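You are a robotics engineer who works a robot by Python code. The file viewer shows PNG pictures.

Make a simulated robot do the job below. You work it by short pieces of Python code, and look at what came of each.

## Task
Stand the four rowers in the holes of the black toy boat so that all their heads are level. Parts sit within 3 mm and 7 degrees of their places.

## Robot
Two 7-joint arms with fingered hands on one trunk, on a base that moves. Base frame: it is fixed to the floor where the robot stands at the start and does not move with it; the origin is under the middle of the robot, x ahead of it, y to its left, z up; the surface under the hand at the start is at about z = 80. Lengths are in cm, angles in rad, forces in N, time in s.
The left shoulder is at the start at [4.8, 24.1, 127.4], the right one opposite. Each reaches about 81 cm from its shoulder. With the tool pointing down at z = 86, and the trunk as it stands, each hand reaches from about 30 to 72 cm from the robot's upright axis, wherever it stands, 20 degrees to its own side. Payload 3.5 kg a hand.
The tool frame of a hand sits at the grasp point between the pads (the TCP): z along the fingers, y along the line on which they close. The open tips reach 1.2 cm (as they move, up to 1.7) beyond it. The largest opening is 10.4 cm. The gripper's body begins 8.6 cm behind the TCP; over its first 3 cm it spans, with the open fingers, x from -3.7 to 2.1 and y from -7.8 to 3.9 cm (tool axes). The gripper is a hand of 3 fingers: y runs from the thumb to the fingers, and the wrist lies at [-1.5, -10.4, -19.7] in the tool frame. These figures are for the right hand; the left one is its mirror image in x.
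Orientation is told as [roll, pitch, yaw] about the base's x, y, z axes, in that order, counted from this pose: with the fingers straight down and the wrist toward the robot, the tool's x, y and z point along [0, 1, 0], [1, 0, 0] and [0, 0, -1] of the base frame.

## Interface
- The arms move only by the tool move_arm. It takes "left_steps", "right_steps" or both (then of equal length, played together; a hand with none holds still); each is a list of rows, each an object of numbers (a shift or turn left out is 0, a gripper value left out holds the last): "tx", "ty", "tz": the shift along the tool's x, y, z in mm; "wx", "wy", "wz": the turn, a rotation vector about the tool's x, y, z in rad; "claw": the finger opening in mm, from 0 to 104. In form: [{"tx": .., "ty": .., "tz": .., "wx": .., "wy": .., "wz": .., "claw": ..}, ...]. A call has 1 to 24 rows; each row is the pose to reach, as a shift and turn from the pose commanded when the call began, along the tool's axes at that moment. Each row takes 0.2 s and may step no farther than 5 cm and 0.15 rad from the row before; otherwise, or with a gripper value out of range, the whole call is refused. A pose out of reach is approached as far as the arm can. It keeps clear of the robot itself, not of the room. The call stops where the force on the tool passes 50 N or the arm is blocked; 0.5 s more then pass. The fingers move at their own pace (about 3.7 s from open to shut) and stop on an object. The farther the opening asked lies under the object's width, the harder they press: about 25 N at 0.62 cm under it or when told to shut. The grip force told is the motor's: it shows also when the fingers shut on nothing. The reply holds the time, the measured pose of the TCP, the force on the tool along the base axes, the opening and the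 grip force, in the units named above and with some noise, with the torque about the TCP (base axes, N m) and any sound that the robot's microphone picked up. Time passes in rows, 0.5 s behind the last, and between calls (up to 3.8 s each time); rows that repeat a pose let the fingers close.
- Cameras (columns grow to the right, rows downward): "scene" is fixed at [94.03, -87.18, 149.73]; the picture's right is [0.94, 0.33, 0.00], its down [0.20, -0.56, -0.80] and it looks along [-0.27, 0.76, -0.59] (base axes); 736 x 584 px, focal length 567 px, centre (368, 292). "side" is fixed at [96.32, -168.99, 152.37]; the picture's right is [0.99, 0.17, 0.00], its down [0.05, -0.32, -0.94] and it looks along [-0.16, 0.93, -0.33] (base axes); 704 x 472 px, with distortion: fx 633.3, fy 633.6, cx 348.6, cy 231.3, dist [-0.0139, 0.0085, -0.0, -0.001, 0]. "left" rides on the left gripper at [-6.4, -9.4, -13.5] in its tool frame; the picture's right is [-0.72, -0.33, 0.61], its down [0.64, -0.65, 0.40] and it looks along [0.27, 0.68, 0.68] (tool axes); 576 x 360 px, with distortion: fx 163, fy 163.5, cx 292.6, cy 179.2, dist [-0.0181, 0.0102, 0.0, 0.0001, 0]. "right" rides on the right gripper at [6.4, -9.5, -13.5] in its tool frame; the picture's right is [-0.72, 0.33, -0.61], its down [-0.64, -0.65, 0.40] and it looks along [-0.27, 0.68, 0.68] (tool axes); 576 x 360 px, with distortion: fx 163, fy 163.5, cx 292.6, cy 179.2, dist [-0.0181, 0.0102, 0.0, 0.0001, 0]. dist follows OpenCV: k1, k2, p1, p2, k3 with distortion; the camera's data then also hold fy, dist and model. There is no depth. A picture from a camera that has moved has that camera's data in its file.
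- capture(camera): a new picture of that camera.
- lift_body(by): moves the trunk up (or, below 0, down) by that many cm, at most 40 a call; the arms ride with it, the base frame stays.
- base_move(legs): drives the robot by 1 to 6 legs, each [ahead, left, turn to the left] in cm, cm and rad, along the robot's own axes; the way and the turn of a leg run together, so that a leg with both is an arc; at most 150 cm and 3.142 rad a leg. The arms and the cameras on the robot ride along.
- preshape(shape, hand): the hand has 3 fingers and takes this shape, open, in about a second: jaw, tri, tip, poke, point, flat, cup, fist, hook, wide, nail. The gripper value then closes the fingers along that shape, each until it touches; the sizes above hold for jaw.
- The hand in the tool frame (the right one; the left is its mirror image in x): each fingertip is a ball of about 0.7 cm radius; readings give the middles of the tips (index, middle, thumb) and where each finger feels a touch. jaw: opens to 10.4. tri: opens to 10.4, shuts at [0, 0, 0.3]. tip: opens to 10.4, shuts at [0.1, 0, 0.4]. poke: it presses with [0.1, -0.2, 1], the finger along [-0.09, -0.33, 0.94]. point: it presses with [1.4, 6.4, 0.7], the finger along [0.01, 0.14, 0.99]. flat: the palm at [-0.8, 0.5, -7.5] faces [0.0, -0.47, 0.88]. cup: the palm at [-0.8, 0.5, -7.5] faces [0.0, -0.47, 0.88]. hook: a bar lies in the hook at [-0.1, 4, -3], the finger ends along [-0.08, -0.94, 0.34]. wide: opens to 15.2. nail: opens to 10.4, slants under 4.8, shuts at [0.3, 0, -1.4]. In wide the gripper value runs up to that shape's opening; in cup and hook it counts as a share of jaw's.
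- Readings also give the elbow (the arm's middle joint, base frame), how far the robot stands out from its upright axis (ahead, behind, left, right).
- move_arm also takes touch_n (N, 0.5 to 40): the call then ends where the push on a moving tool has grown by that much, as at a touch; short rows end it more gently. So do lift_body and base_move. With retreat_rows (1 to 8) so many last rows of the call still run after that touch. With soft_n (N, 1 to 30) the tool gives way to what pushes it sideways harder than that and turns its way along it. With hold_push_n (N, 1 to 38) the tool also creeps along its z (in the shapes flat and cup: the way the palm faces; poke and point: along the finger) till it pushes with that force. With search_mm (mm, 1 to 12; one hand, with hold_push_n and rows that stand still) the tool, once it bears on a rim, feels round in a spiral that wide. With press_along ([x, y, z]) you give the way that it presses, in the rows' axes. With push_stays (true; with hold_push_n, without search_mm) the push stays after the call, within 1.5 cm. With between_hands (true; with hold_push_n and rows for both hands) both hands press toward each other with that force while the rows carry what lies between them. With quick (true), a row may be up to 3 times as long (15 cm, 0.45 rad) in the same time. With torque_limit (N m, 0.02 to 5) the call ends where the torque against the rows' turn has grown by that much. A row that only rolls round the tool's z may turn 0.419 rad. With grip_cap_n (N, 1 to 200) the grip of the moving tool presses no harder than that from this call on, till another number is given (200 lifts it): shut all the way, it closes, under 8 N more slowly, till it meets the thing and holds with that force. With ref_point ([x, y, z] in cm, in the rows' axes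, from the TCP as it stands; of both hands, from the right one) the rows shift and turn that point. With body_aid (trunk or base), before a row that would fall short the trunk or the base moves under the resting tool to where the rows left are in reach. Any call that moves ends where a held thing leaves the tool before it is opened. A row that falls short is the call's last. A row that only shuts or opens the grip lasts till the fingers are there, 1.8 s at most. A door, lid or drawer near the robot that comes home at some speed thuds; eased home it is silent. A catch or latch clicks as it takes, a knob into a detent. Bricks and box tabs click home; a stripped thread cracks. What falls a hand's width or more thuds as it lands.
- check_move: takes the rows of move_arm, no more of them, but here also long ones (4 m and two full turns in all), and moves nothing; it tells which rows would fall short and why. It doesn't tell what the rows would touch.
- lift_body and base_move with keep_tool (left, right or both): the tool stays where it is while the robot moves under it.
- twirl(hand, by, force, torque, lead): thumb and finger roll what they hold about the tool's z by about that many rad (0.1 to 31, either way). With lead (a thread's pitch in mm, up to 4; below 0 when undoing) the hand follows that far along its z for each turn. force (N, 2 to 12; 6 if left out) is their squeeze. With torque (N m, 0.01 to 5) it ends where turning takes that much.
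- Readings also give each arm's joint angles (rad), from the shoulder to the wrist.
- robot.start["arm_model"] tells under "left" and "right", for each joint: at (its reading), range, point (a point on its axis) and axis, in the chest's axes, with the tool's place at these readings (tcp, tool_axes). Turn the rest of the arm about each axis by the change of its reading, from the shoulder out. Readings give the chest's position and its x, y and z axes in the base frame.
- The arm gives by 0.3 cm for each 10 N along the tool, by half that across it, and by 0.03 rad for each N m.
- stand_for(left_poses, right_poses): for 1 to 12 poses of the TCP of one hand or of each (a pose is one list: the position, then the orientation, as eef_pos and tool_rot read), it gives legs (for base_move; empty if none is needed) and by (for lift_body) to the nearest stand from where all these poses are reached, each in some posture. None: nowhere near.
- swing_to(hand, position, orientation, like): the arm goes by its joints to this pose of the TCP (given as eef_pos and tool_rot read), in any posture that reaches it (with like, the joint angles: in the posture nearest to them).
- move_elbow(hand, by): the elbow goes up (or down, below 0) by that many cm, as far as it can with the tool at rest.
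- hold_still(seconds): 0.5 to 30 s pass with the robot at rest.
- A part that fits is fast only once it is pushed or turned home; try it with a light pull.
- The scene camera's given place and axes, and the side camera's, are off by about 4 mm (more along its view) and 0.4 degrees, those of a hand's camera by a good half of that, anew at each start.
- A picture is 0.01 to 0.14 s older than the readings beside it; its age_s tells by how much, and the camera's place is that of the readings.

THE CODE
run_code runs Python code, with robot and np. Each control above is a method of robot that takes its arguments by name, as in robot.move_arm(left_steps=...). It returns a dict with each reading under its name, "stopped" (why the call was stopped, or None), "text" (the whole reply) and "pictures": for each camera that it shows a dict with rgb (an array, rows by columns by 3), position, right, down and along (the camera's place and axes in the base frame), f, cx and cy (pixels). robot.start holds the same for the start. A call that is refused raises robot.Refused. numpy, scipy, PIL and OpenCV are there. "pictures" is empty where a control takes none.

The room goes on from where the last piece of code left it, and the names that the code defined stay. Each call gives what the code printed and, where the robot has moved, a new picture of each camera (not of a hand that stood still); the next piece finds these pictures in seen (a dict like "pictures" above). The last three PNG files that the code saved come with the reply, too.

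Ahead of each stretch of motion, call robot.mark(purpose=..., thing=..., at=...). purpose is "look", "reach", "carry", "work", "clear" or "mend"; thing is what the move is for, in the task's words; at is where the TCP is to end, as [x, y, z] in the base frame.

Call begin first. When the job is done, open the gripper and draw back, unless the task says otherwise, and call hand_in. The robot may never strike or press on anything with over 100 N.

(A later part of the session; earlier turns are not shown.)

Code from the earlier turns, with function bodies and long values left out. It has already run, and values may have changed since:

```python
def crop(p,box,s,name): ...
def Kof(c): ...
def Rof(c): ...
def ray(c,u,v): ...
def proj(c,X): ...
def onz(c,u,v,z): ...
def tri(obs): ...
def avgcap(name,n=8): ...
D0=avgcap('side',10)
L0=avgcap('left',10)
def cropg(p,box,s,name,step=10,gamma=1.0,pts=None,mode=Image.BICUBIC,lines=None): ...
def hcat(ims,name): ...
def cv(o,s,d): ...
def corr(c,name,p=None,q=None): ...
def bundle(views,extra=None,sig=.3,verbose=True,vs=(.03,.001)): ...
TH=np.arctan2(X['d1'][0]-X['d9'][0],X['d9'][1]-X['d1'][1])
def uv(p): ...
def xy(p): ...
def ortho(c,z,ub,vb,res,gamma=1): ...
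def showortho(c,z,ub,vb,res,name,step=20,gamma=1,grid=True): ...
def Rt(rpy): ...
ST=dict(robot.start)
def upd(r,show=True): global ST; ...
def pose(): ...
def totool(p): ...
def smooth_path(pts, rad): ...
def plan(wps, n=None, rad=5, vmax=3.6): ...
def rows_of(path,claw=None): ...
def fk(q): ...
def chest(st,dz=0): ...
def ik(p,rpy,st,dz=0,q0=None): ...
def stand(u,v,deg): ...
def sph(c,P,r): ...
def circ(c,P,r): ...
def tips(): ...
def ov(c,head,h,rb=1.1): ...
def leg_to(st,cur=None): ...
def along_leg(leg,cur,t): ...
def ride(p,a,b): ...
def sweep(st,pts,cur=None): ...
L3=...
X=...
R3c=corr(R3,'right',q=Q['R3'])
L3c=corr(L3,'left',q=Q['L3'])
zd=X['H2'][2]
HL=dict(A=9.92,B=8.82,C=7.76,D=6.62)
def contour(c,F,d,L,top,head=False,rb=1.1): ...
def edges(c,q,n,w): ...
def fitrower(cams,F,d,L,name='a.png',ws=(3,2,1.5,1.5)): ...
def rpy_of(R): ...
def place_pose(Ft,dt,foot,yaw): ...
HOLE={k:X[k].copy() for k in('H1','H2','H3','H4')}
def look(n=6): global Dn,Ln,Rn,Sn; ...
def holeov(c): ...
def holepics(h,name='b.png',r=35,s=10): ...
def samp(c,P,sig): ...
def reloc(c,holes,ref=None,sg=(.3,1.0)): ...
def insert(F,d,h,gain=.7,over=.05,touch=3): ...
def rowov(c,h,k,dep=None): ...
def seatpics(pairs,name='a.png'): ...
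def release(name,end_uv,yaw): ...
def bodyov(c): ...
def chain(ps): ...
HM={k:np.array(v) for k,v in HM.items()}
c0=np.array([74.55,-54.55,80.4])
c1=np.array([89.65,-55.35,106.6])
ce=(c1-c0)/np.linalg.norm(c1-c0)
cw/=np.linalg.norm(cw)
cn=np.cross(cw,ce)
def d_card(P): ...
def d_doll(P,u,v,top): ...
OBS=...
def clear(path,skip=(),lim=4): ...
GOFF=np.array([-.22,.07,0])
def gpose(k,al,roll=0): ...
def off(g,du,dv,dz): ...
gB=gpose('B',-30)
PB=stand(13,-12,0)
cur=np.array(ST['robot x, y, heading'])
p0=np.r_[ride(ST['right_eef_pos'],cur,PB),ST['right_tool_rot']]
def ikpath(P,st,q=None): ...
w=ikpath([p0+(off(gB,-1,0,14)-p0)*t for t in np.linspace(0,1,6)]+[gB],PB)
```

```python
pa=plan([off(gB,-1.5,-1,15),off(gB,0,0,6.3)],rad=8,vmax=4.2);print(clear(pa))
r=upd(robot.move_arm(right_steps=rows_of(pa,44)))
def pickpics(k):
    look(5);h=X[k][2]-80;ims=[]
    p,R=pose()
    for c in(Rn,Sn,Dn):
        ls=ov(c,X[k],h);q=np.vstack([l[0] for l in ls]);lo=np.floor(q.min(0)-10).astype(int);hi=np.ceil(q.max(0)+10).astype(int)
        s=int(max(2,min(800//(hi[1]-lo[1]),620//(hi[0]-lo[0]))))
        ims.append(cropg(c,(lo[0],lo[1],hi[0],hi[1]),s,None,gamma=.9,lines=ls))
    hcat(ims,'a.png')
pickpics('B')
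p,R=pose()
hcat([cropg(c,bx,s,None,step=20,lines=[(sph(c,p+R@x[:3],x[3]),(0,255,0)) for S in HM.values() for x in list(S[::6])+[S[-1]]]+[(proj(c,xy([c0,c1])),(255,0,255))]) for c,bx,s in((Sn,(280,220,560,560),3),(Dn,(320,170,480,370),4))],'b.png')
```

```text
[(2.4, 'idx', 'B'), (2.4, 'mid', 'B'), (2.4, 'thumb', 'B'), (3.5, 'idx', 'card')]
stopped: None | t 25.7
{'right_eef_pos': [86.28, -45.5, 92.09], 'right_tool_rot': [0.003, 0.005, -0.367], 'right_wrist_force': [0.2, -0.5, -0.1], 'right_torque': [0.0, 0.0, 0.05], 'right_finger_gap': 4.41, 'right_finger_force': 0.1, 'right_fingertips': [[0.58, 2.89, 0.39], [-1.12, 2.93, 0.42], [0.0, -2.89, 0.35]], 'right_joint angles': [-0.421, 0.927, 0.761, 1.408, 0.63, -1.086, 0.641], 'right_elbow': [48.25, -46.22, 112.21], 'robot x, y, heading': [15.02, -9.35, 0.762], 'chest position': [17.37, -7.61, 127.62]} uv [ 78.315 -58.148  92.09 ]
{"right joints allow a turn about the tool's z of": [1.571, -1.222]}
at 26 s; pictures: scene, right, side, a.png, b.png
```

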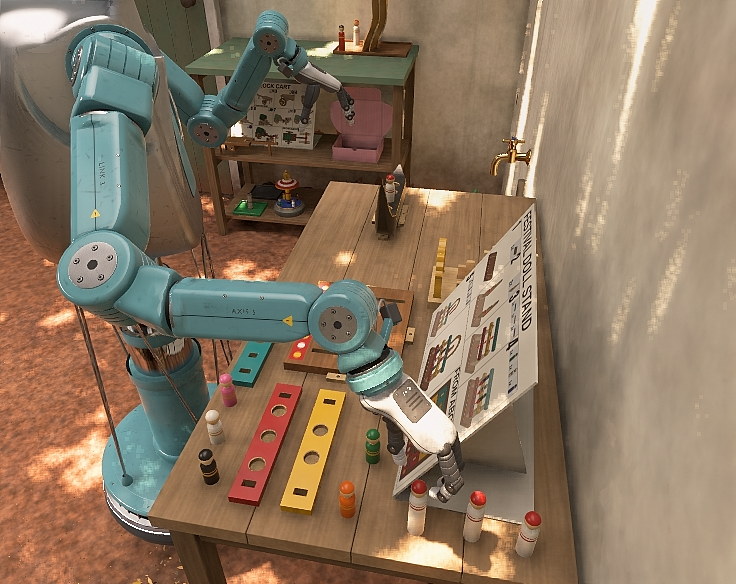

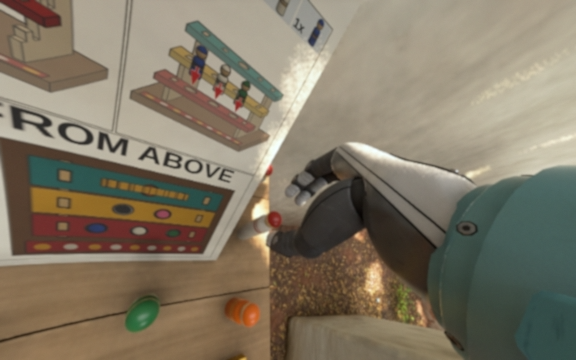

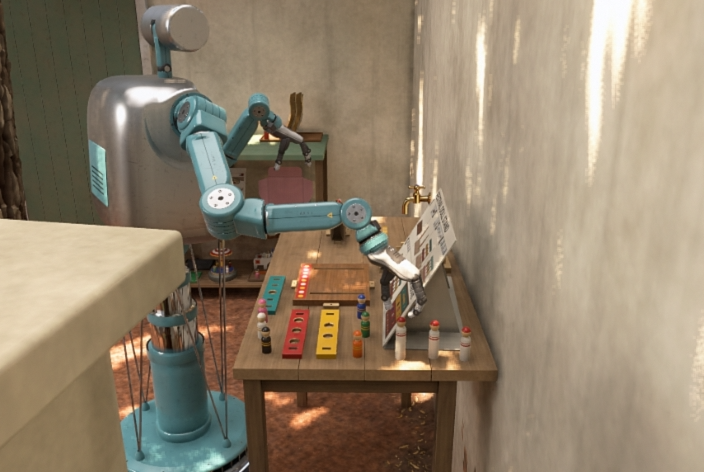

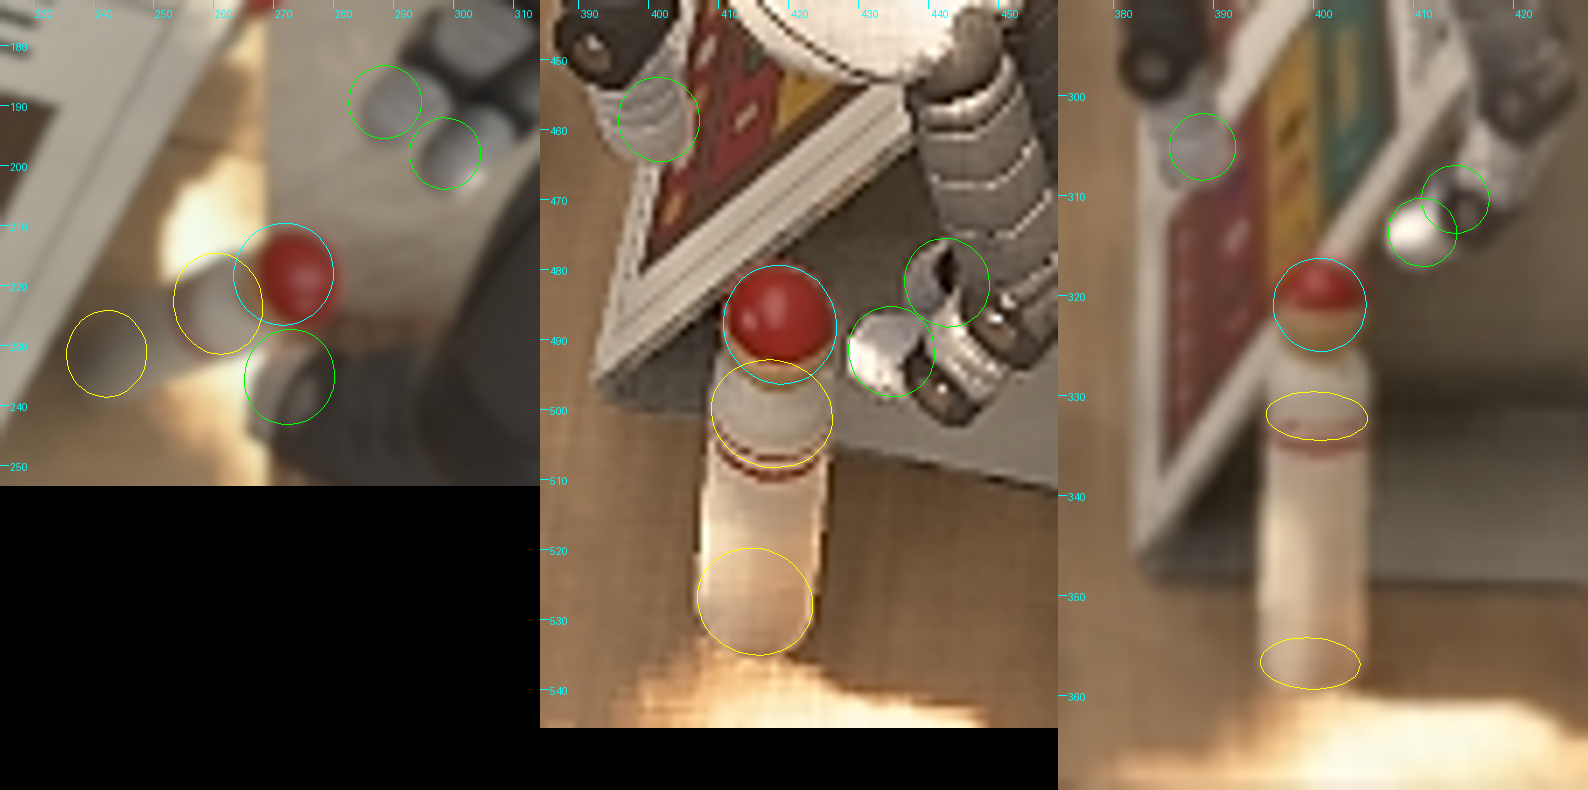

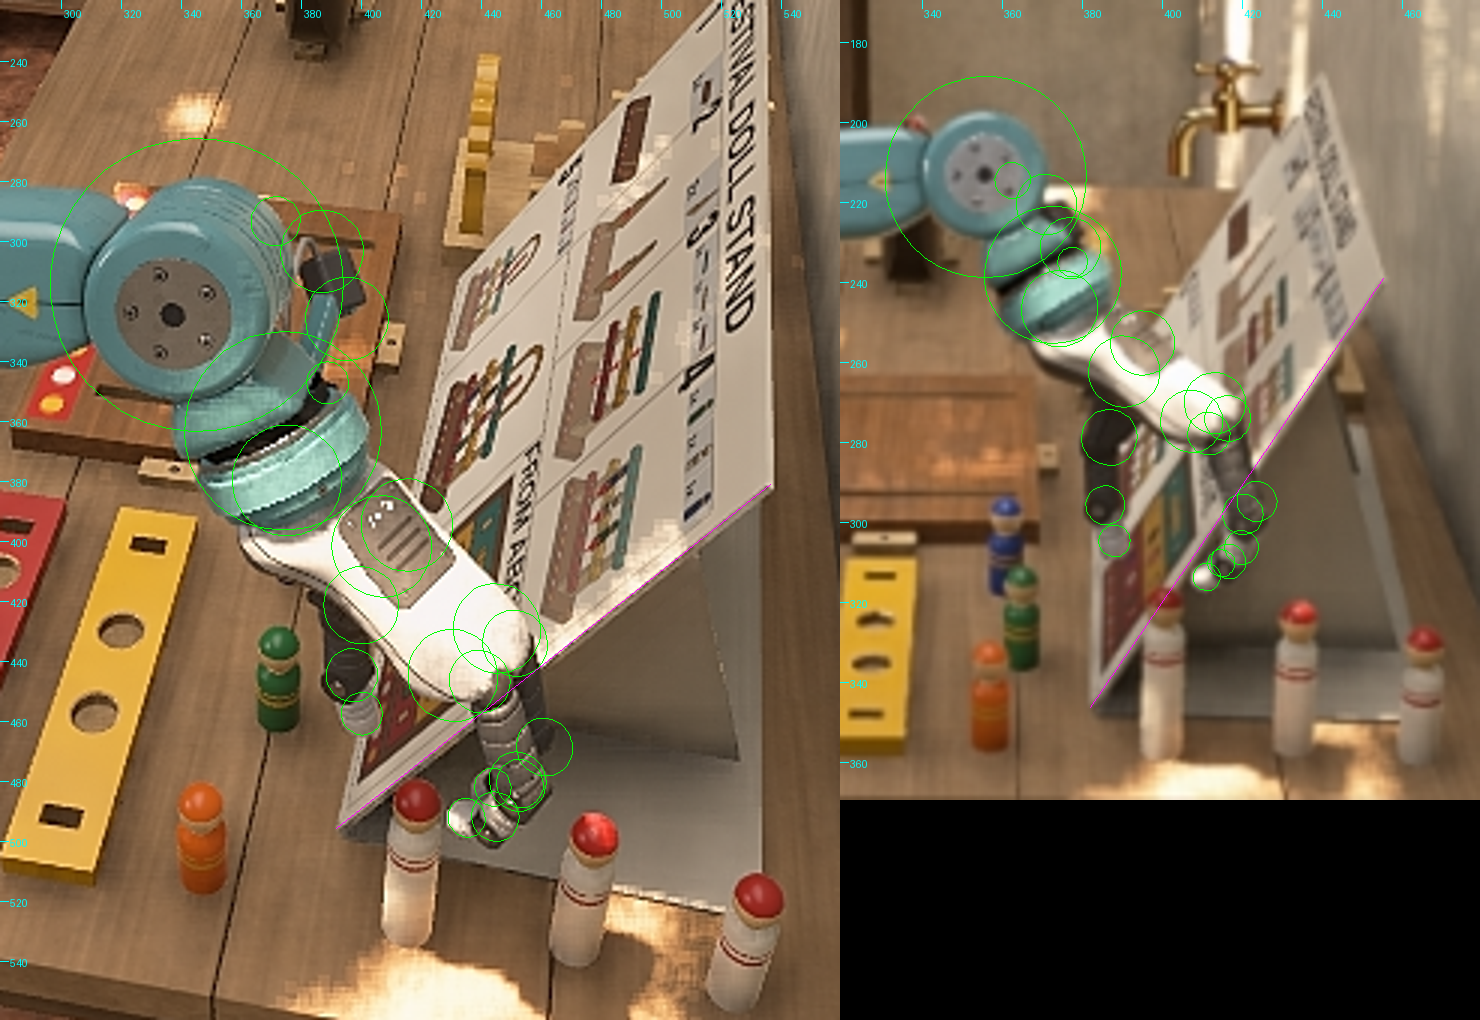

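```python
g=gB.copy();g[:2]=[86.27,-45.55]
r=upd(robot.move_arm(right_steps=rows_of(plan([g],n=5),[44,44,40,36,32])))
if not r['stopped']:
    r=upd(robot.move_arm(right_steps=[dict(claw=13)],grip_cap_n=14))
pickpics('B')
```

```text
stopped: None | t 27.2
{'right_eef_pos': [86.35, -45.65, 85.99], 'right_tool_rot': [-0.004, -0.002, -0.375], 'right_wrist_force': [0.1, 0.4, 0.4], 'right_torque': [-0.01, 0.03, -0.01], 'right_finger_gap': 3.13, 'right_finger_force': 0.0, 'right_fingertips': [[0.61, 2.2, 0.44], [-1.1, 2.41, 0.4], [0.03, -2.3, 0.33]], 'right_joint angles': [-0.314, 0.876, 0.611, 1.262, 0.557, -0.934, 0.649], 'right_elbow': [48.37, -44.5, 109.8], 'robot x, y, heading': [15.02, -9.35, 0.762], 'chest position': [17.36, -7.6, 127.62]} uv [ 78.361 -58.307  85.99 ]
{"right joints allow a turn about the tool's z of": [1.396, -1.047]}
stopped: None | t 28.8
{'right_eef_pos': [86.35, -45.66, 85.99], 'right_tool_rot': [-0.004, -0.002, -0.375], 'right_wrist_force': [0.0, 1.0, 0.3], 'right_torque': [0.02, 0.0, -0.04], 'right_finger_gap': 1.7, 'right_finger_force': 11.5, 'right_fingertips': [[0.6, 1.39, 0.39], [-1.24, 1.39, 0.39], [0.0, -1.53, 0.16]], 'right_joint angles': [-0.316, 0.876, 0.613, 1.264, 0.557, -0.934, 0.649], 'right_elbow': [48.37, -44.5, 109.8], 'robot x, y, heading': [15.02, -9.35, 0.762], 'chest position': [17.37, -7.61, 127.62]} uv [ 78.36  -58.317  85.99 ]
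{'left_mean force': [0.05, -0.02, 0.09], 'right_mean force': [-0.19, -0.13, 0.03], 'right_touch': [[0.44, 1.03, 0.43], [-0.78, 1.02, 0.24], [-0.13, -0.96, 0.2]], "right joints allow a turn about the tool's z of": [1.396, -1.047]}
at 29 s; pictures: scene, right, side, a.png
```

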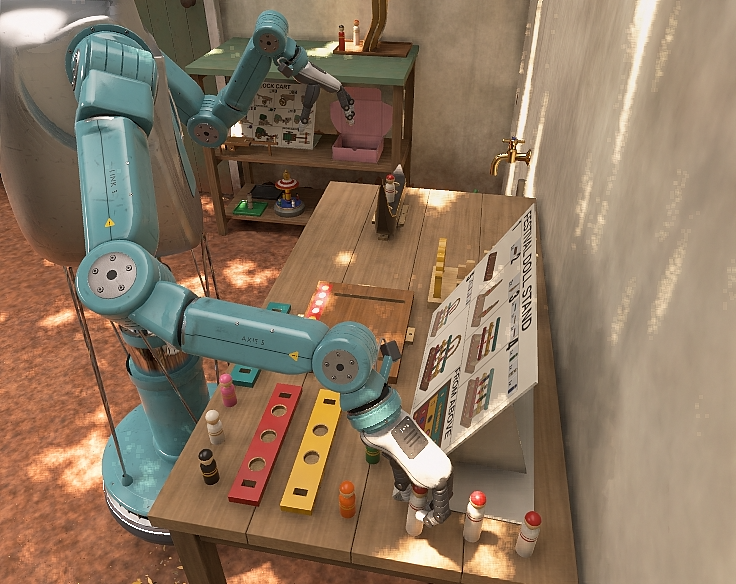

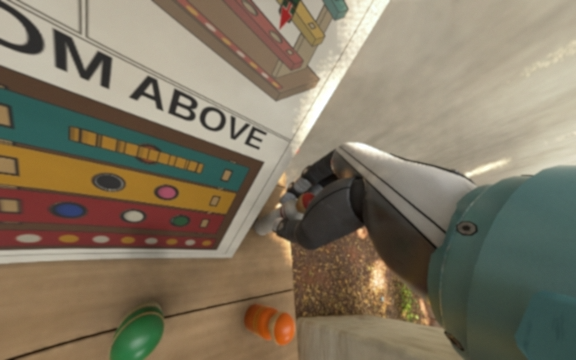

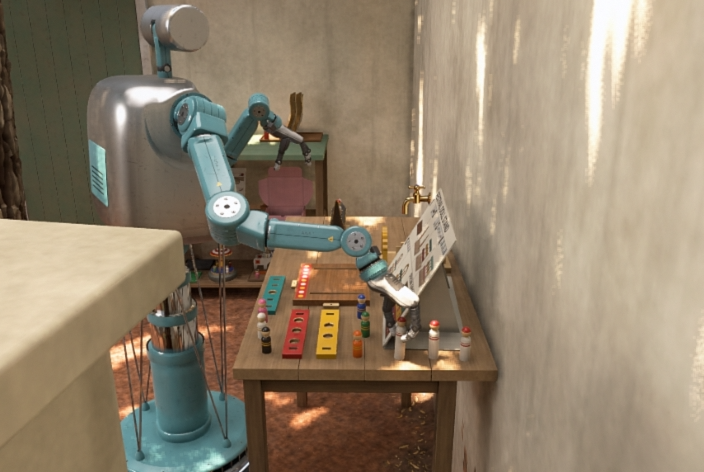

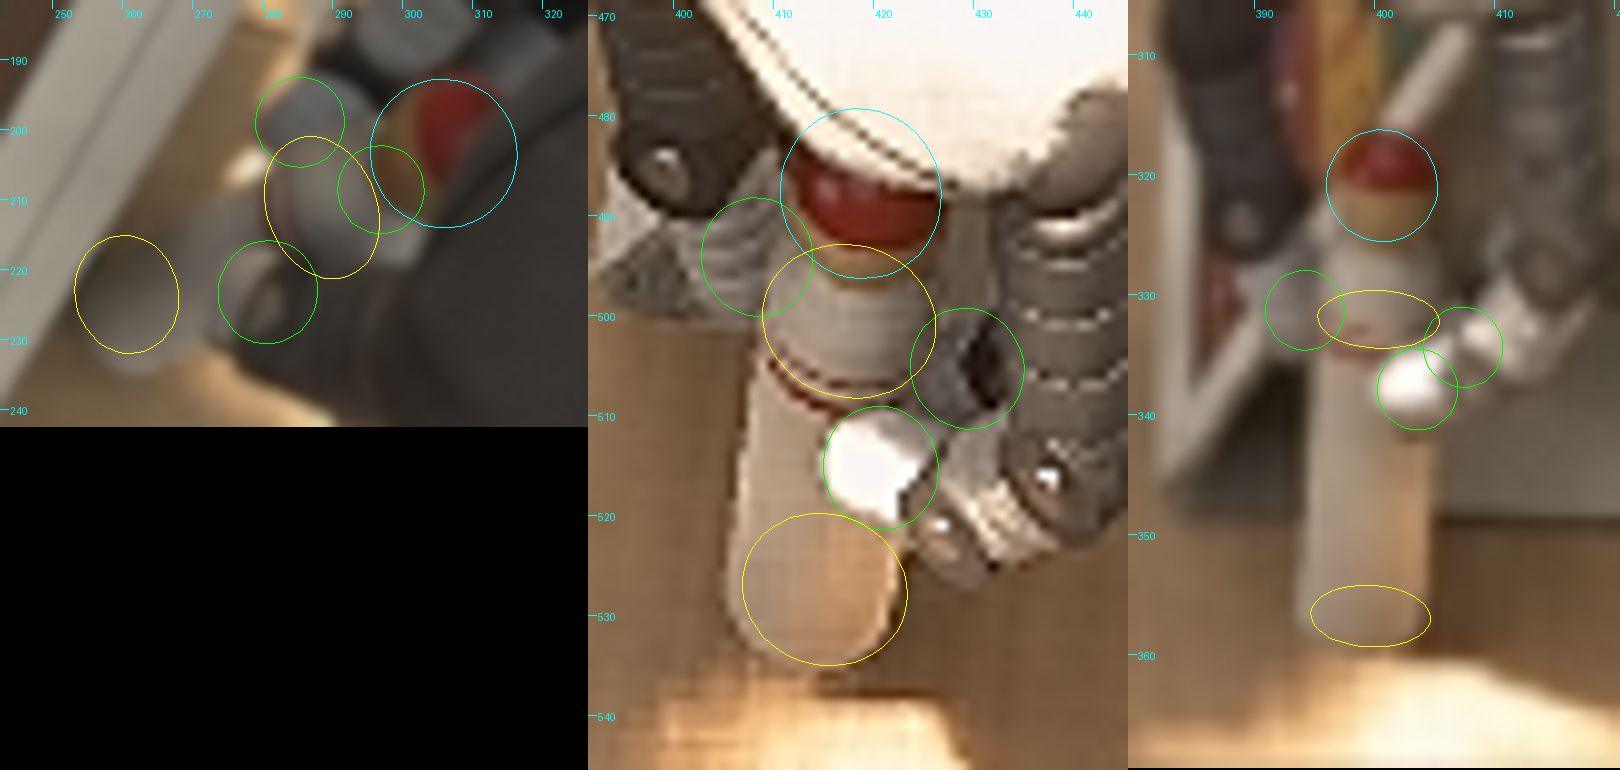

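```python
def carry(k,h,name,vias,al,Quv,z=105.5):
    cur=np.array(ST['robot x, y, heading']);Qs=stand(*Quv) if len(Quv)==3 else np.r_[stand(*Quv,0)[:2],cur[2]]
    p,R=pose();g=np.r_[p,ST['right_tool_rot']]
    e=ride([HOLE[h][0],HOLE[h][1],z],Qs,cur)
    pa=plan(vias(g)+[[*e,0,0,TH+np.radians(al)+cur[2]-Qs[2]]],rad=6,vmax=4.4)
    print(len(pa),'max step',np.linalg.norm(np.diff(pa[:,:3],axis=0),axis=1).max(),uv(e),clear(pa,'BCD'[:'BCD'.index(k)+1]))
    t=robot.check_move(right_steps=rows_of(pa))['text'];print(t)
    return pa,Qs,t.startswith('every row')
pa,Qs,ok=carry('B','H4','second tallest rower',lambda g:[off(g,-1.2,-.8,12)],25,(5,13))
if ok:
    robot.mark(purpose='carry',thing='second tallest rower, to the second deepest hole of the boat',at=[float(HOLE['H4'][0]),float(HOLE['H4'][1]),88.2])
    r=upd(robot.move_arm(right_steps=rows_of(pa)))
    if not r['stopped'] and ST['right_finger_force']>2:
        r=upd(robot.base_move(legs=[leg_to(Qs)]))
        look();p,R=pose()
        F,d=fitrower([(Rn,(2.5,2.5),False),(Ln,(4,4),False),(Sn,(4,4),False)],p+R@[-.2,-.3,6],R@[0,.05,-1],HL['B'],ws=(4,3,2,1.5))
```

```text
24 max step 4.493700665632 [ 70.251   7.851 105.5  ] [(1.5, 'idx', 'C'), (1.9, 'thumb', 'card'), (2.6, 'idx', 'card'), (2.9, 'palm', 'card'), (3.3, 'mid', 'C')]
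every row is in reach
right fingertips at the last pose, as now bent (base frame): [[68.9, 19.8, 105.0], [69.9, 18.3, 105.1], [66.8, 17.7, 105.2]]
stopped: None | t 34.2
{'right_eef_pos': [68.06, 18.48, 105.36], 'right_tool_rot': [0.001, 0.0, 0.589], 'right_wrist_force': [0.0, -0.5, -0.4], 'right_torque': [-0.03, 0.0, 0.01], 'right_finger_gap': 1.53, 'right_finger_force': 9.1, 'right_fingertips': [[0.6, 1.39, 0.39], [-1.13, 1.42, 0.44], [-0.07, -1.56, 0.33]], 'right_joint angles': [1.038, 0.389, -0.757, 1.674, 0.424, -1.71, 0.867], 'right_elbow': [59.62, -13.75, 112.85], 'robot x, y, heading': [15.02, -9.35, 0.762], 'chest position': [17.39, -7.61, 127.56]} uv [ 70.084   7.864 105.36 ]
{'right_touch': [[0.36, 1.02, 0.36], [-0.78, 1.0, 0.44], [-0.06, -1.09, 0.26]], "right joints allow a turn about the tool's z of": [1.745, -2.094]}
stopped: None | t 36.7
{'right_eef_pos': [55.91, 41.61, 105.3], 'right_tool_rot': [0.003, 0.0, 0.589], 'right_wrist_force': [-0.6, -0.6, -0.6], 'right_torque': [0.01, 0.01, -0.01], 'right_finger_gap': 1.53, 'right_finger_force': 8.6, 'right_fingertips': [[0.72, 1.45, 0.45], [-1.13, 1.42, 0.44], [-0.07, -1.56, 0.33]], 'right_joint angles': [1.037, 0.389, -0.757, 1.676, 0.424, -1.71, 0.867], 'right_elbow': [47.25, 9.54, 112.62], 'robot x, y, heading': [3.19, 13.23, 0.755], 'chest position': [5.07, 15.5, 127.54]} uv [ 61.611  32.579 105.3  ]
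{'right_touch': [[0.43, 1.02, 0.42], [-0.77, 0.89, 0.4], [-0.14, -0.97, 0.24]]}
fit rms [(27, 0.56), (29, 0.48), (29, 0.22)]
foot uv [61.605 32.487 99.314] dir uv [ 0.024 -0.031  0.999] | tool foot [-0.099 -0.044  5.986] tool dir [-0.036  0.009 -0.999]
at 37 s; pictures: scene, right, left, side, a.png
```

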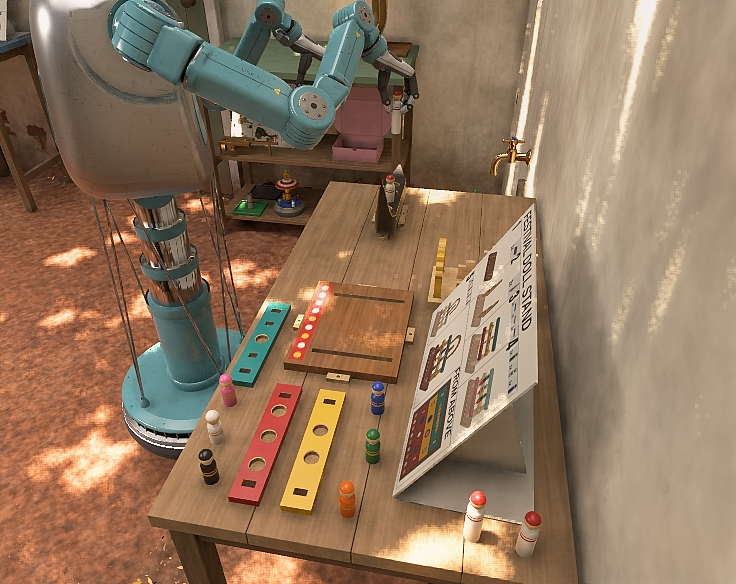

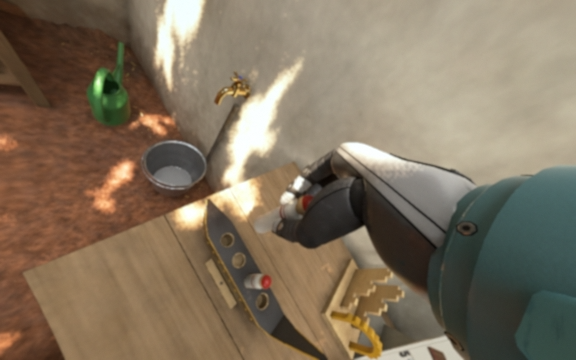

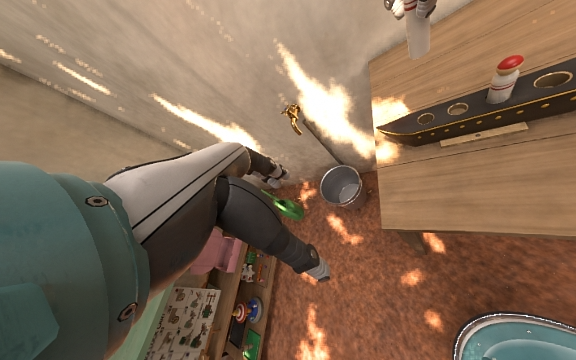

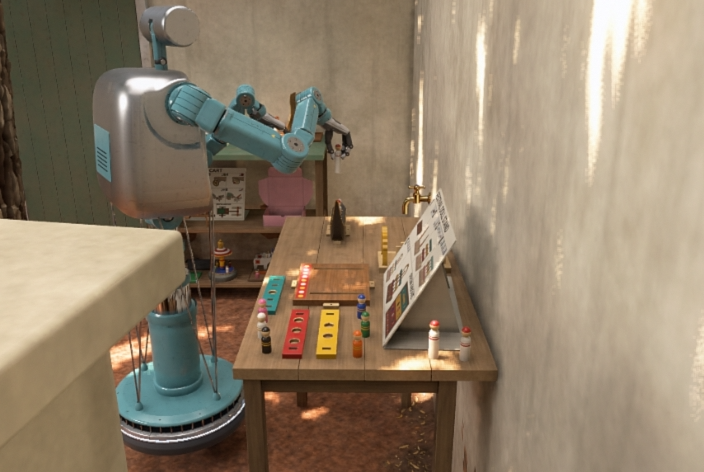

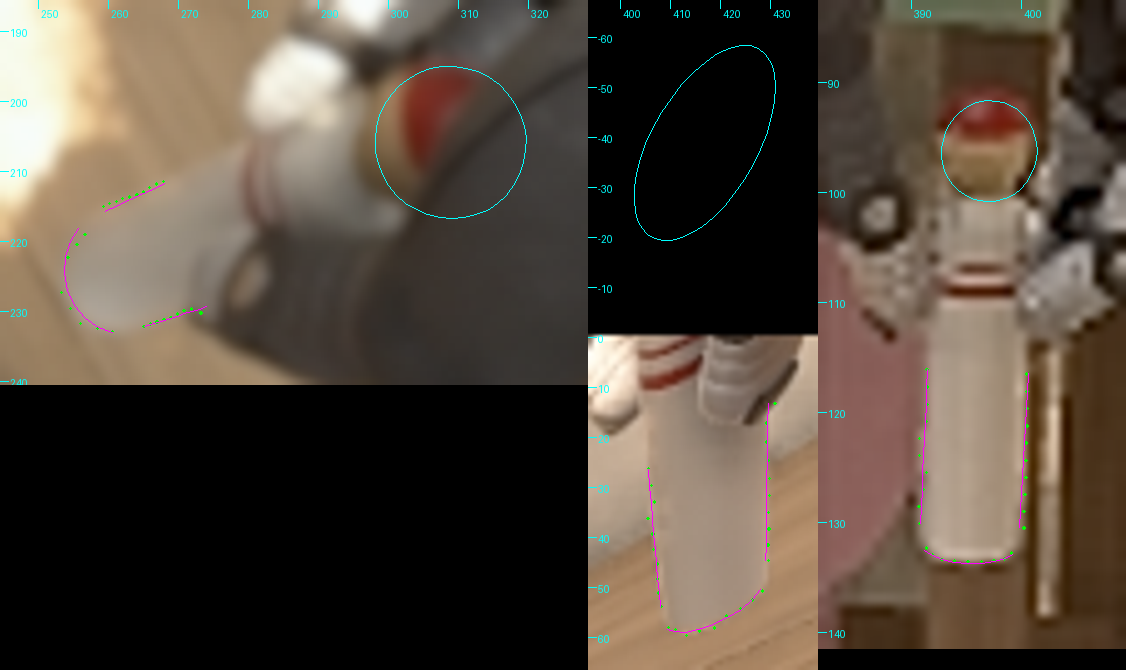

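```python
Ft=totool(F);dt=np.array([-.015,.012,-1]);dt/=np.linalg.norm(dt)
tg=place_pose(Ft,dt,HOLE['H4']+[0,0,.8],ST['right_tool_rot'][2]);print(tg)
r=upd(robot.move_arm(right_steps=rows_of(plan([tg],n=6))))
look();p,R=pose()
Rr=reloc(Rn,['H3']);Lr=reloc(Ln,['H1','H3'],L3c,(.6,.6))
F,d=fitrower([(Rr,(2,2),False),(Lr,(3.5,3.5),False),(Sn,(4,4),True)],p+R@Ft,R@dt,HL['B'])
print('foot-hole',uv(F-HOLE['H4']))
hcat([showortho(c,zd,(58,68),(25,37),.016,None,step=1,gamma=.8,grid=False) for c in(Rr,Lr)],'b.png')
print(uv(Rr['position']),uv(Lr['position']))
```

```text
[56.034 41.596 92.288 -0.015 -0.012  0.589]
stopped: None | t 38.4
{'right_eef_pos': [56.09, 41.56, 92.28], 'right_tool_rot': [-0.012, -0.012, 0.59], 'right_wrist_force': [-0.1, -0.4, 0.4], 'right_torque': [-0.01, -0.02, -0.01], 'right_finger_gap': 1.53, 'right_finger_force': 10.9, 'right_fingertips': [[0.59, 1.44, 0.36], [-1.16, 1.38, 0.4], [-0.03, -1.48, 0.26]], 'right_joint angles': [0.824, 0.384, -0.838, 1.539, 0.253, -1.405, 0.916], 'right_elbow': [44.54, 7.05, 107.53], 'robot x, y, heading': [3.19, 13.24, 0.755], 'chest position': [5.08, 15.49, 127.54]} uv [61.781 32.502 92.28 ]
{'right_touch': [[0.43, 1.01, 0.39], [-0.8, 1.0, 0.38], [-0.15, -1.03, 0.31]], "right joints allow a turn about the tool's z of": [1.396, -1.92]}
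H3 [ 0.127 -0.024  0.   ] 0.43
H1 [-0.083 -0.093  0.   ] 0.26
H3 [-0.076 -0.058  0.   ] 0.24
fit rms [(29, 0.34), (27, 0.42), (34, 0.46)]
foot uv [61.895 32.339 86.249] dir uv [ 0.    -0.007  1.   ] | tool foot [-0.123 -0.038  6.033] tool dir [-0.018  0.009 -1.   ]
foot-hole [ 0.058 -0.047  0.745]
[ 50.213  34.504 105.553] [ 34.832  35.01  117.936]
at 38 s; pictures: scene, right, side, a.png, b.png
```

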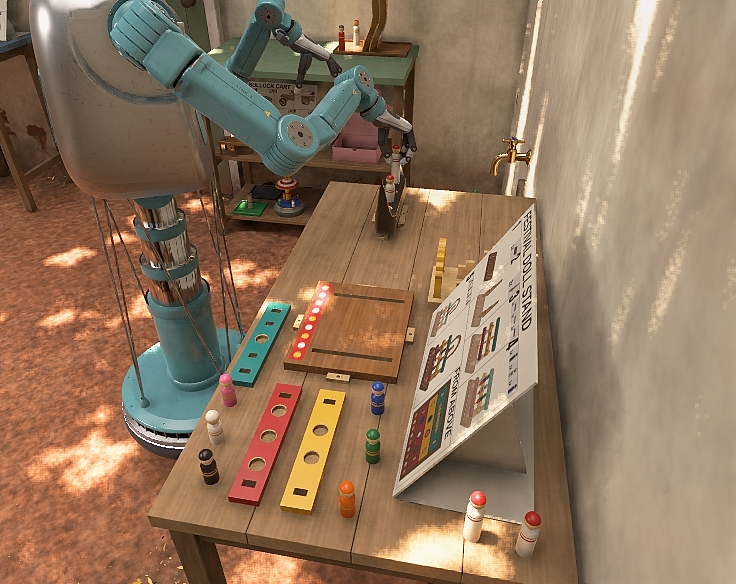

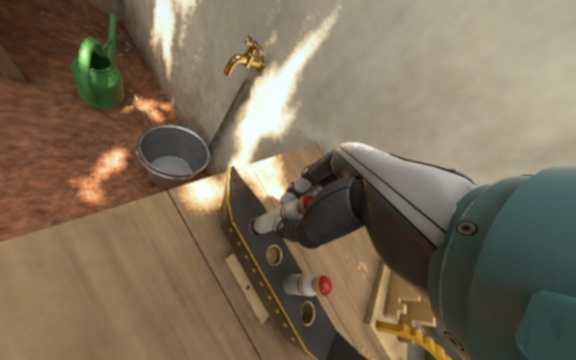

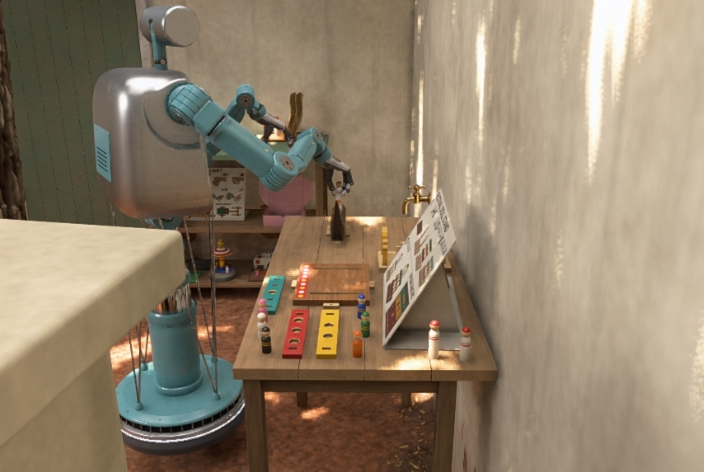

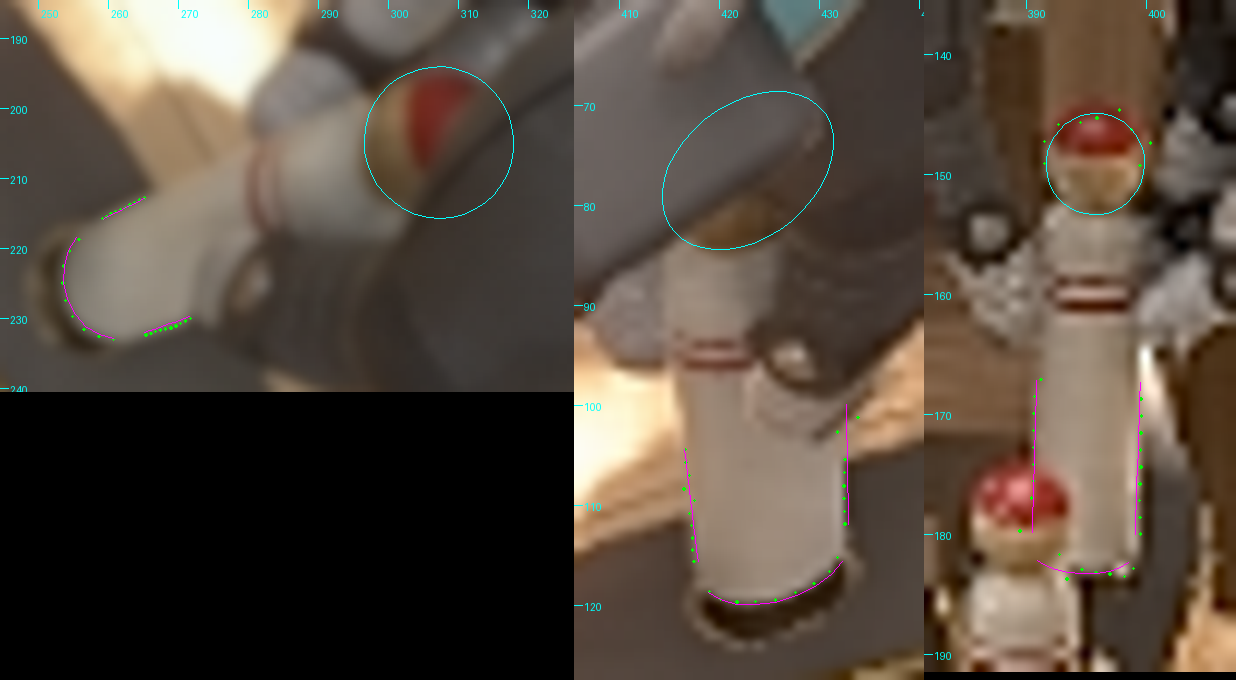

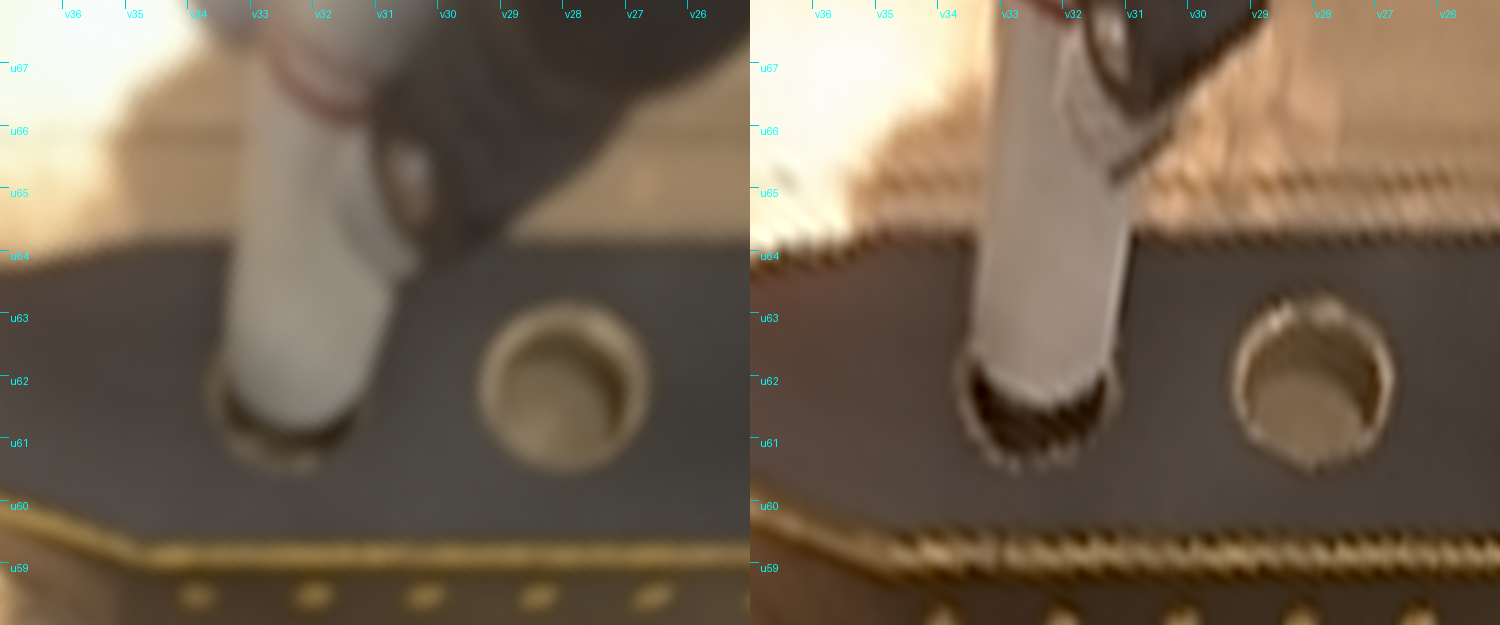

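```python
r=insert(F,d,'H4',over=.08)
look();seatpics([('H2','A'),('H4','B')])
```

```text
rows 13 end [56.02  41.624 88.124 -0.016 -0.01   0.59 ]
stopped: None | t 41.5
{'right_eef_pos': [55.99, 41.69, 88.19], 'right_tool_rot': [-0.023, -0.012, 0.59], 'right_wrist_force': [-0.5, 0.0, -0.8], 'right_torque': [0.04, 0.0, -0.01], 'right_finger_gap': 1.46, 'right_finger_force': 8.6, 'right_fingertips': [[0.59, 1.44, 0.36], [-1.16, 1.38, 0.4], [-0.03, -1.48, 0.26]], 'right_joint angles': [0.791, 0.365, -0.88, 1.443, 0.211, -1.302, 0.944], 'right_elbow': [43.71, 7.1, 106.85], 'robot x, y, heading': [3.19, 13.24, 0.755], 'chest position': [5.08, 15.49, 127.54]} uv [61.702 32.646 88.19 ]
{'right_touch': [[0.41, 1.05, 0.33], [-0.83, 0.88, 0.35], [-0.02, -0.99, 0.3]], "right joints allow a turn about the tool's z of": [1.396, -1.745]}
at 42 s; pictures: scene, right, side, a.png
```

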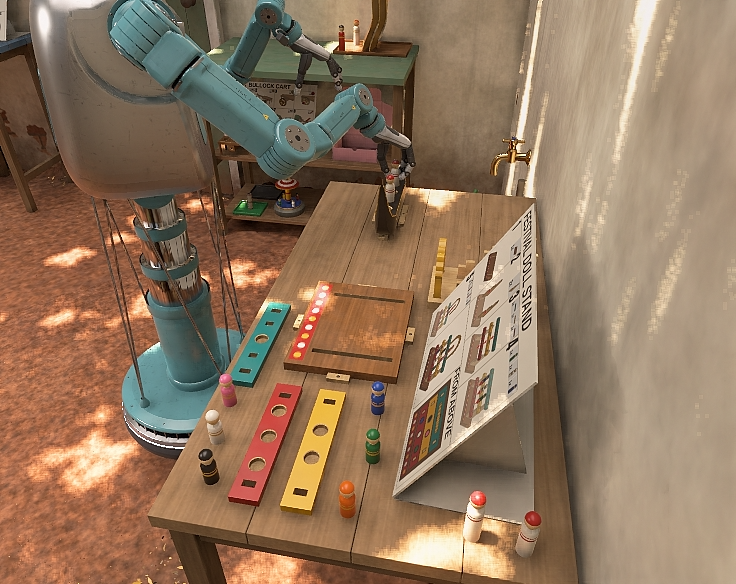

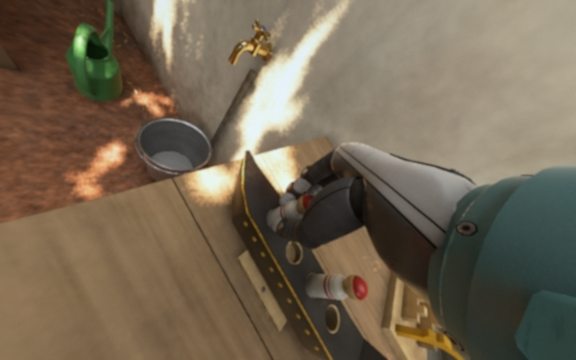

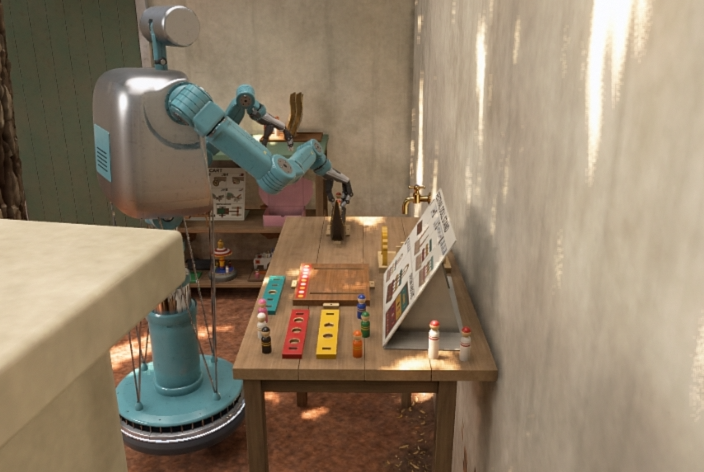

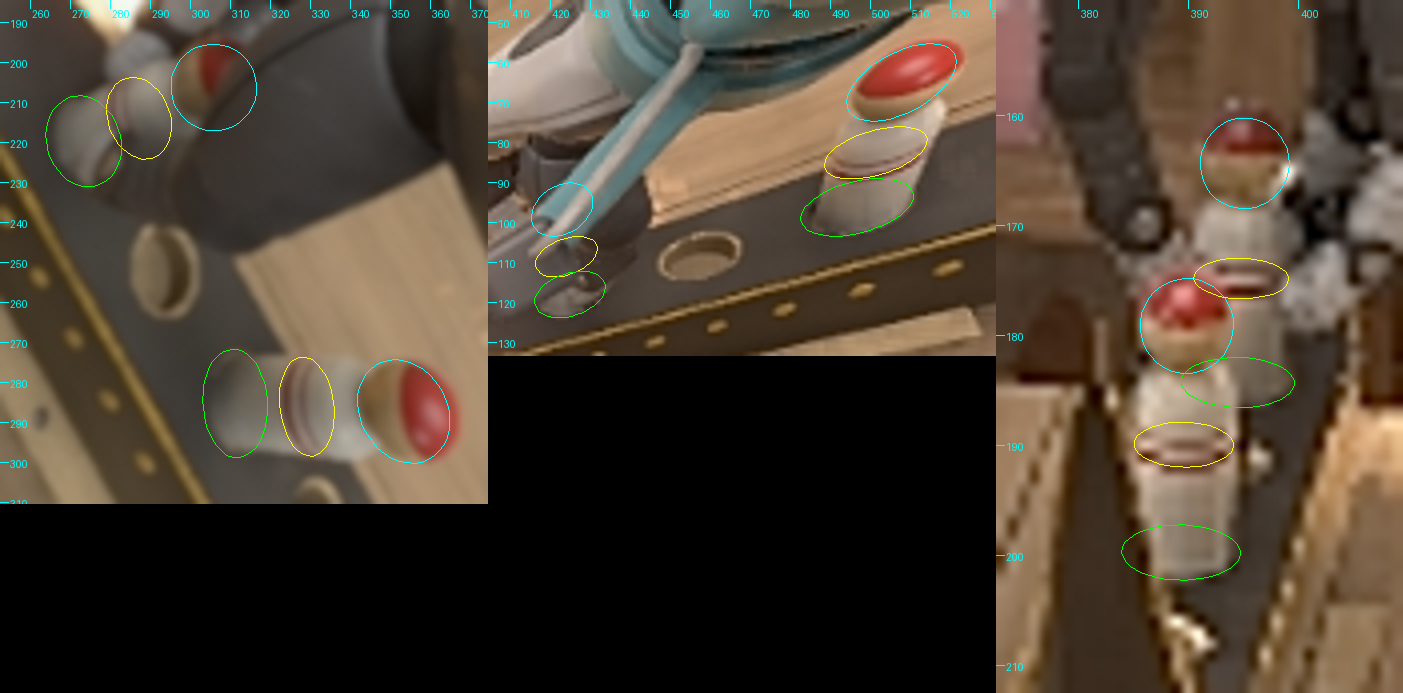

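```python
r=release('second tallest rower',[58.5,10,104],TH+np.radians(25))
look();seatpics([('H2','A'),('H4','B')])
OBS['H4']=(lambda P,q=uv(HOLE['H4']):d_doll(P,q[0],q[1],92.1))
gC=gpose('C',40,np.radians(7))
for du,dv in[(0,0),(.5,-.6),(.8,-1),(1.3,-1.5),(2,-2.4)]:
    print(du,dv,clear([off(gC,du*t,dv*t,6.3*t) for t in np.linspace(0,1,15)],'B'))
for al in(-10,0,10,20,30):
    q=np.r_[HOLE['H1']+[0,0,2.6],np.radians(7),0,TH+np.radians(al)];print('H1',al,clear([off(q,0,0,z) for z in range(10)],'BCD'))
PC=stand(22,-23,48)
sweep(PC,[ST['right_eef_pos'],ST['right_elbow'],ST['left_eef_pos']])
cur=np.array(ST['robot x, y, heading']);p0=np.r_[ride(ST['right_eef_pos'],cur,PC),ST['right_tool_rot']]+[0,0,0,0,0,PC[2]-cur[2]]
v1=off(gC,-7,-6,18)
w=ikpath([p0+(v1-p0)*t for t in np.linspace(0,1,6)]+[off(gC,1.5,-5,12),off(gC,1.3,-1.5,6.3),gC],PC)
```

```text
stopped: None | t 46.2
{'right_eef_pos': [56.37, 18.85, 103.98], 'right_tool_rot': [-0.004, 0.002, 0.593], 'right_wrist_force': [0.1, 0.4, 0.0], 'right_torque': [-0.01, 0.03, 0.02], 'right_finger_gap': 4.48, 'right_finger_force': 0.1, 'right_fingertips': [[0.74, 3.04, 0.44], [-1.11, 2.97, 0.42], [0.04, -3.1, 0.3]], 'right_joint angles': [0.443, 1.133, -0.332, 2.318, 0.764, -1.529, 0.944], 'right_elbow': [46.86, -14.92, 115.51], 'robot x, y, heading': [3.19, 13.24, 0.755], 'chest position': [5.07, 15.49, 127.59]} uv [ 58.588  10.016 103.98 ]
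{"right joints allow a turn about the tool's z of": [1.745, -3.84]}
0 0 [(0.2, 'idx', 'card'), (0.2, 'palm', 'card'), (1.2, 'idx', 'C'), (1.2, 'mid', 'C'), (1.2, 'thumb', 'C')]
0.5 -0.6 [(0.9, 'idx', 'card'), (0.9, 'palm', 'card'), (1.1, 'idx', 'C'), (1.2, 'mid', 'C'), (1.2, 'thumb', 'C')]
0.8 -1 [(1.1, 'idx', 'C'), (1.2, 'mid', 'C'), (1.2, 'thumb', 'C'), (1.4, 'idx', 'card'), (1.4, 'palm', 'card')]
1.3 -1.5 [(1.1, 'idx', 'C'), (1.2, 'mid', 'C'), (1.2, 'thumb', 'C'), (1.5, 'mid', 'D'), (2.0, 'idx', 'card')]
2 -2.4 [(1.1, 'idx', 'C'), (1.2, 'mid', 'C'), (1.2, 'mid', 'D'), (1.2, 'thumb', 'C'), (2.1, 'palm', 'card')]
H1 -10 [(1.9, 'mid', 'stern'), (2.3, 'palm', 'stern'), (2.9, 'thumb', 'H2'), (3.4, 'idx', 'H2'), (3.5, 'idx', 'stern')]
H1 0 [(2.4, 'mid', 'stern'), (2.6, 'palm', 'stern'), (2.9, 'idx', 'H2'), (3.3, 'thumb', 'stern'), (3.4, 'thumb', 'H2')]
H1 10 [(2.4, 'idx', 'H2'), (2.7, 'palm', 'stern'), (2.8, 'thumb', 'stern'), (2.9, 'mid', 'stern'), (3.8, 'thumb', 'H2')]
H1 20 [(1.9, 'idx', 'H2'), (2.3, 'thumb', 'stern'), (2.7, 'palm', 'stern'), (3.3, 'mid', 'stern'), (3.6, 'mid', 'H2')]
H1 30 [(1.4, 'idx', 'H2'), (1.8, 'thumb', 'stern'), (2.5, 'palm', 'stern'), (3.1, 'mid', 'H2'), (3.7, 'mid', 'stern')]
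leg [-10.837 -37.948   0.236]
0.0 [ 5.2 12.6] [ 58.6  10.  104. ] [ 44.  -21.9 115.5] [ 38.9  46.1 104.5]
0.2 [7.9 5.2] [ 61.3   5.1 104. ] [ 48.3 -27.5 115.5] [ 40.   40.2 104.5]
0.4 [10.9 -2.1] [ 64.3   0.4 104. ] [ 52.8 -32.8 115.5] [ 41.3  34.4 104.5]
0.6 [14.3 -9.2] [ 67.5  -4.3 104. ] [ 57.6 -37.9 115.5] [ 42.9  28.6 104.5]
0.8 [ 18.  -16.2] [ 70.9  -8.7 104. ] [ 62.6 -42.8 115.5] [ 44.8  23.  104.5]
1.0 [ 22. -23.] [ 74.5 -13.  104. ] [ 67.8 -47.5 115.5] [ 47.   17.4 104.5]
[ 74.5 -13.  104. ] [ 0.47  1.1  -0.36  2.31  0.75 -1.55  0.94] 0.0 elbow [ 68. -47. 115.]
[ 75.3 -23.2 103.8] [-0.17  0.85  0.51  2.42  0.84 -1.61  0.5 ] 0.0 elbow [ 59. -53. 109.]
[ 76.1 -33.3 103.5] [-0.39  0.63  0.99  2.36  1.05 -1.62  0.09] 0.0 elbow [ 52. -55. 106.]
[ 76.9 -43.5 103.3] [-0.48  0.55  1.3   2.15  1.24 -1.67 -0.25] 0.0 elbow [ 48. -57. 106.]
[ 77.7 -53.7 103.1] [-0.54  0.59  1.51  1.83  1.35 -1.73 -0.56] 0.0 elbow [ 48. -58. 108.]
[ 78.4 -63.9 102.9] [-0.65  0.73  1.66  1.37  1.39 -1.77 -0.89] 0.0 elbow [ 50. -61. 112.]
[ 86.9 -62.9  96.9] [-0.47  0.94  1.39  0.93  1.33 -1.55 -1.07] 0.0 elbow [ 57. -59. 114.]
[ 86.7 -59.4  91.2] [-0.37  0.82  1.25  1.01  1.29 -1.45 -1.05] 0.0 elbow [ 56. -57. 110.]
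[ 85.4 -57.9  84.9] [-0.3   0.73  1.17  0.97  1.26 -1.34 -1.14] 0.0 elbow [ 55. -55. 108.]
at 46 s; pictures: scene, right, side, a.png
```

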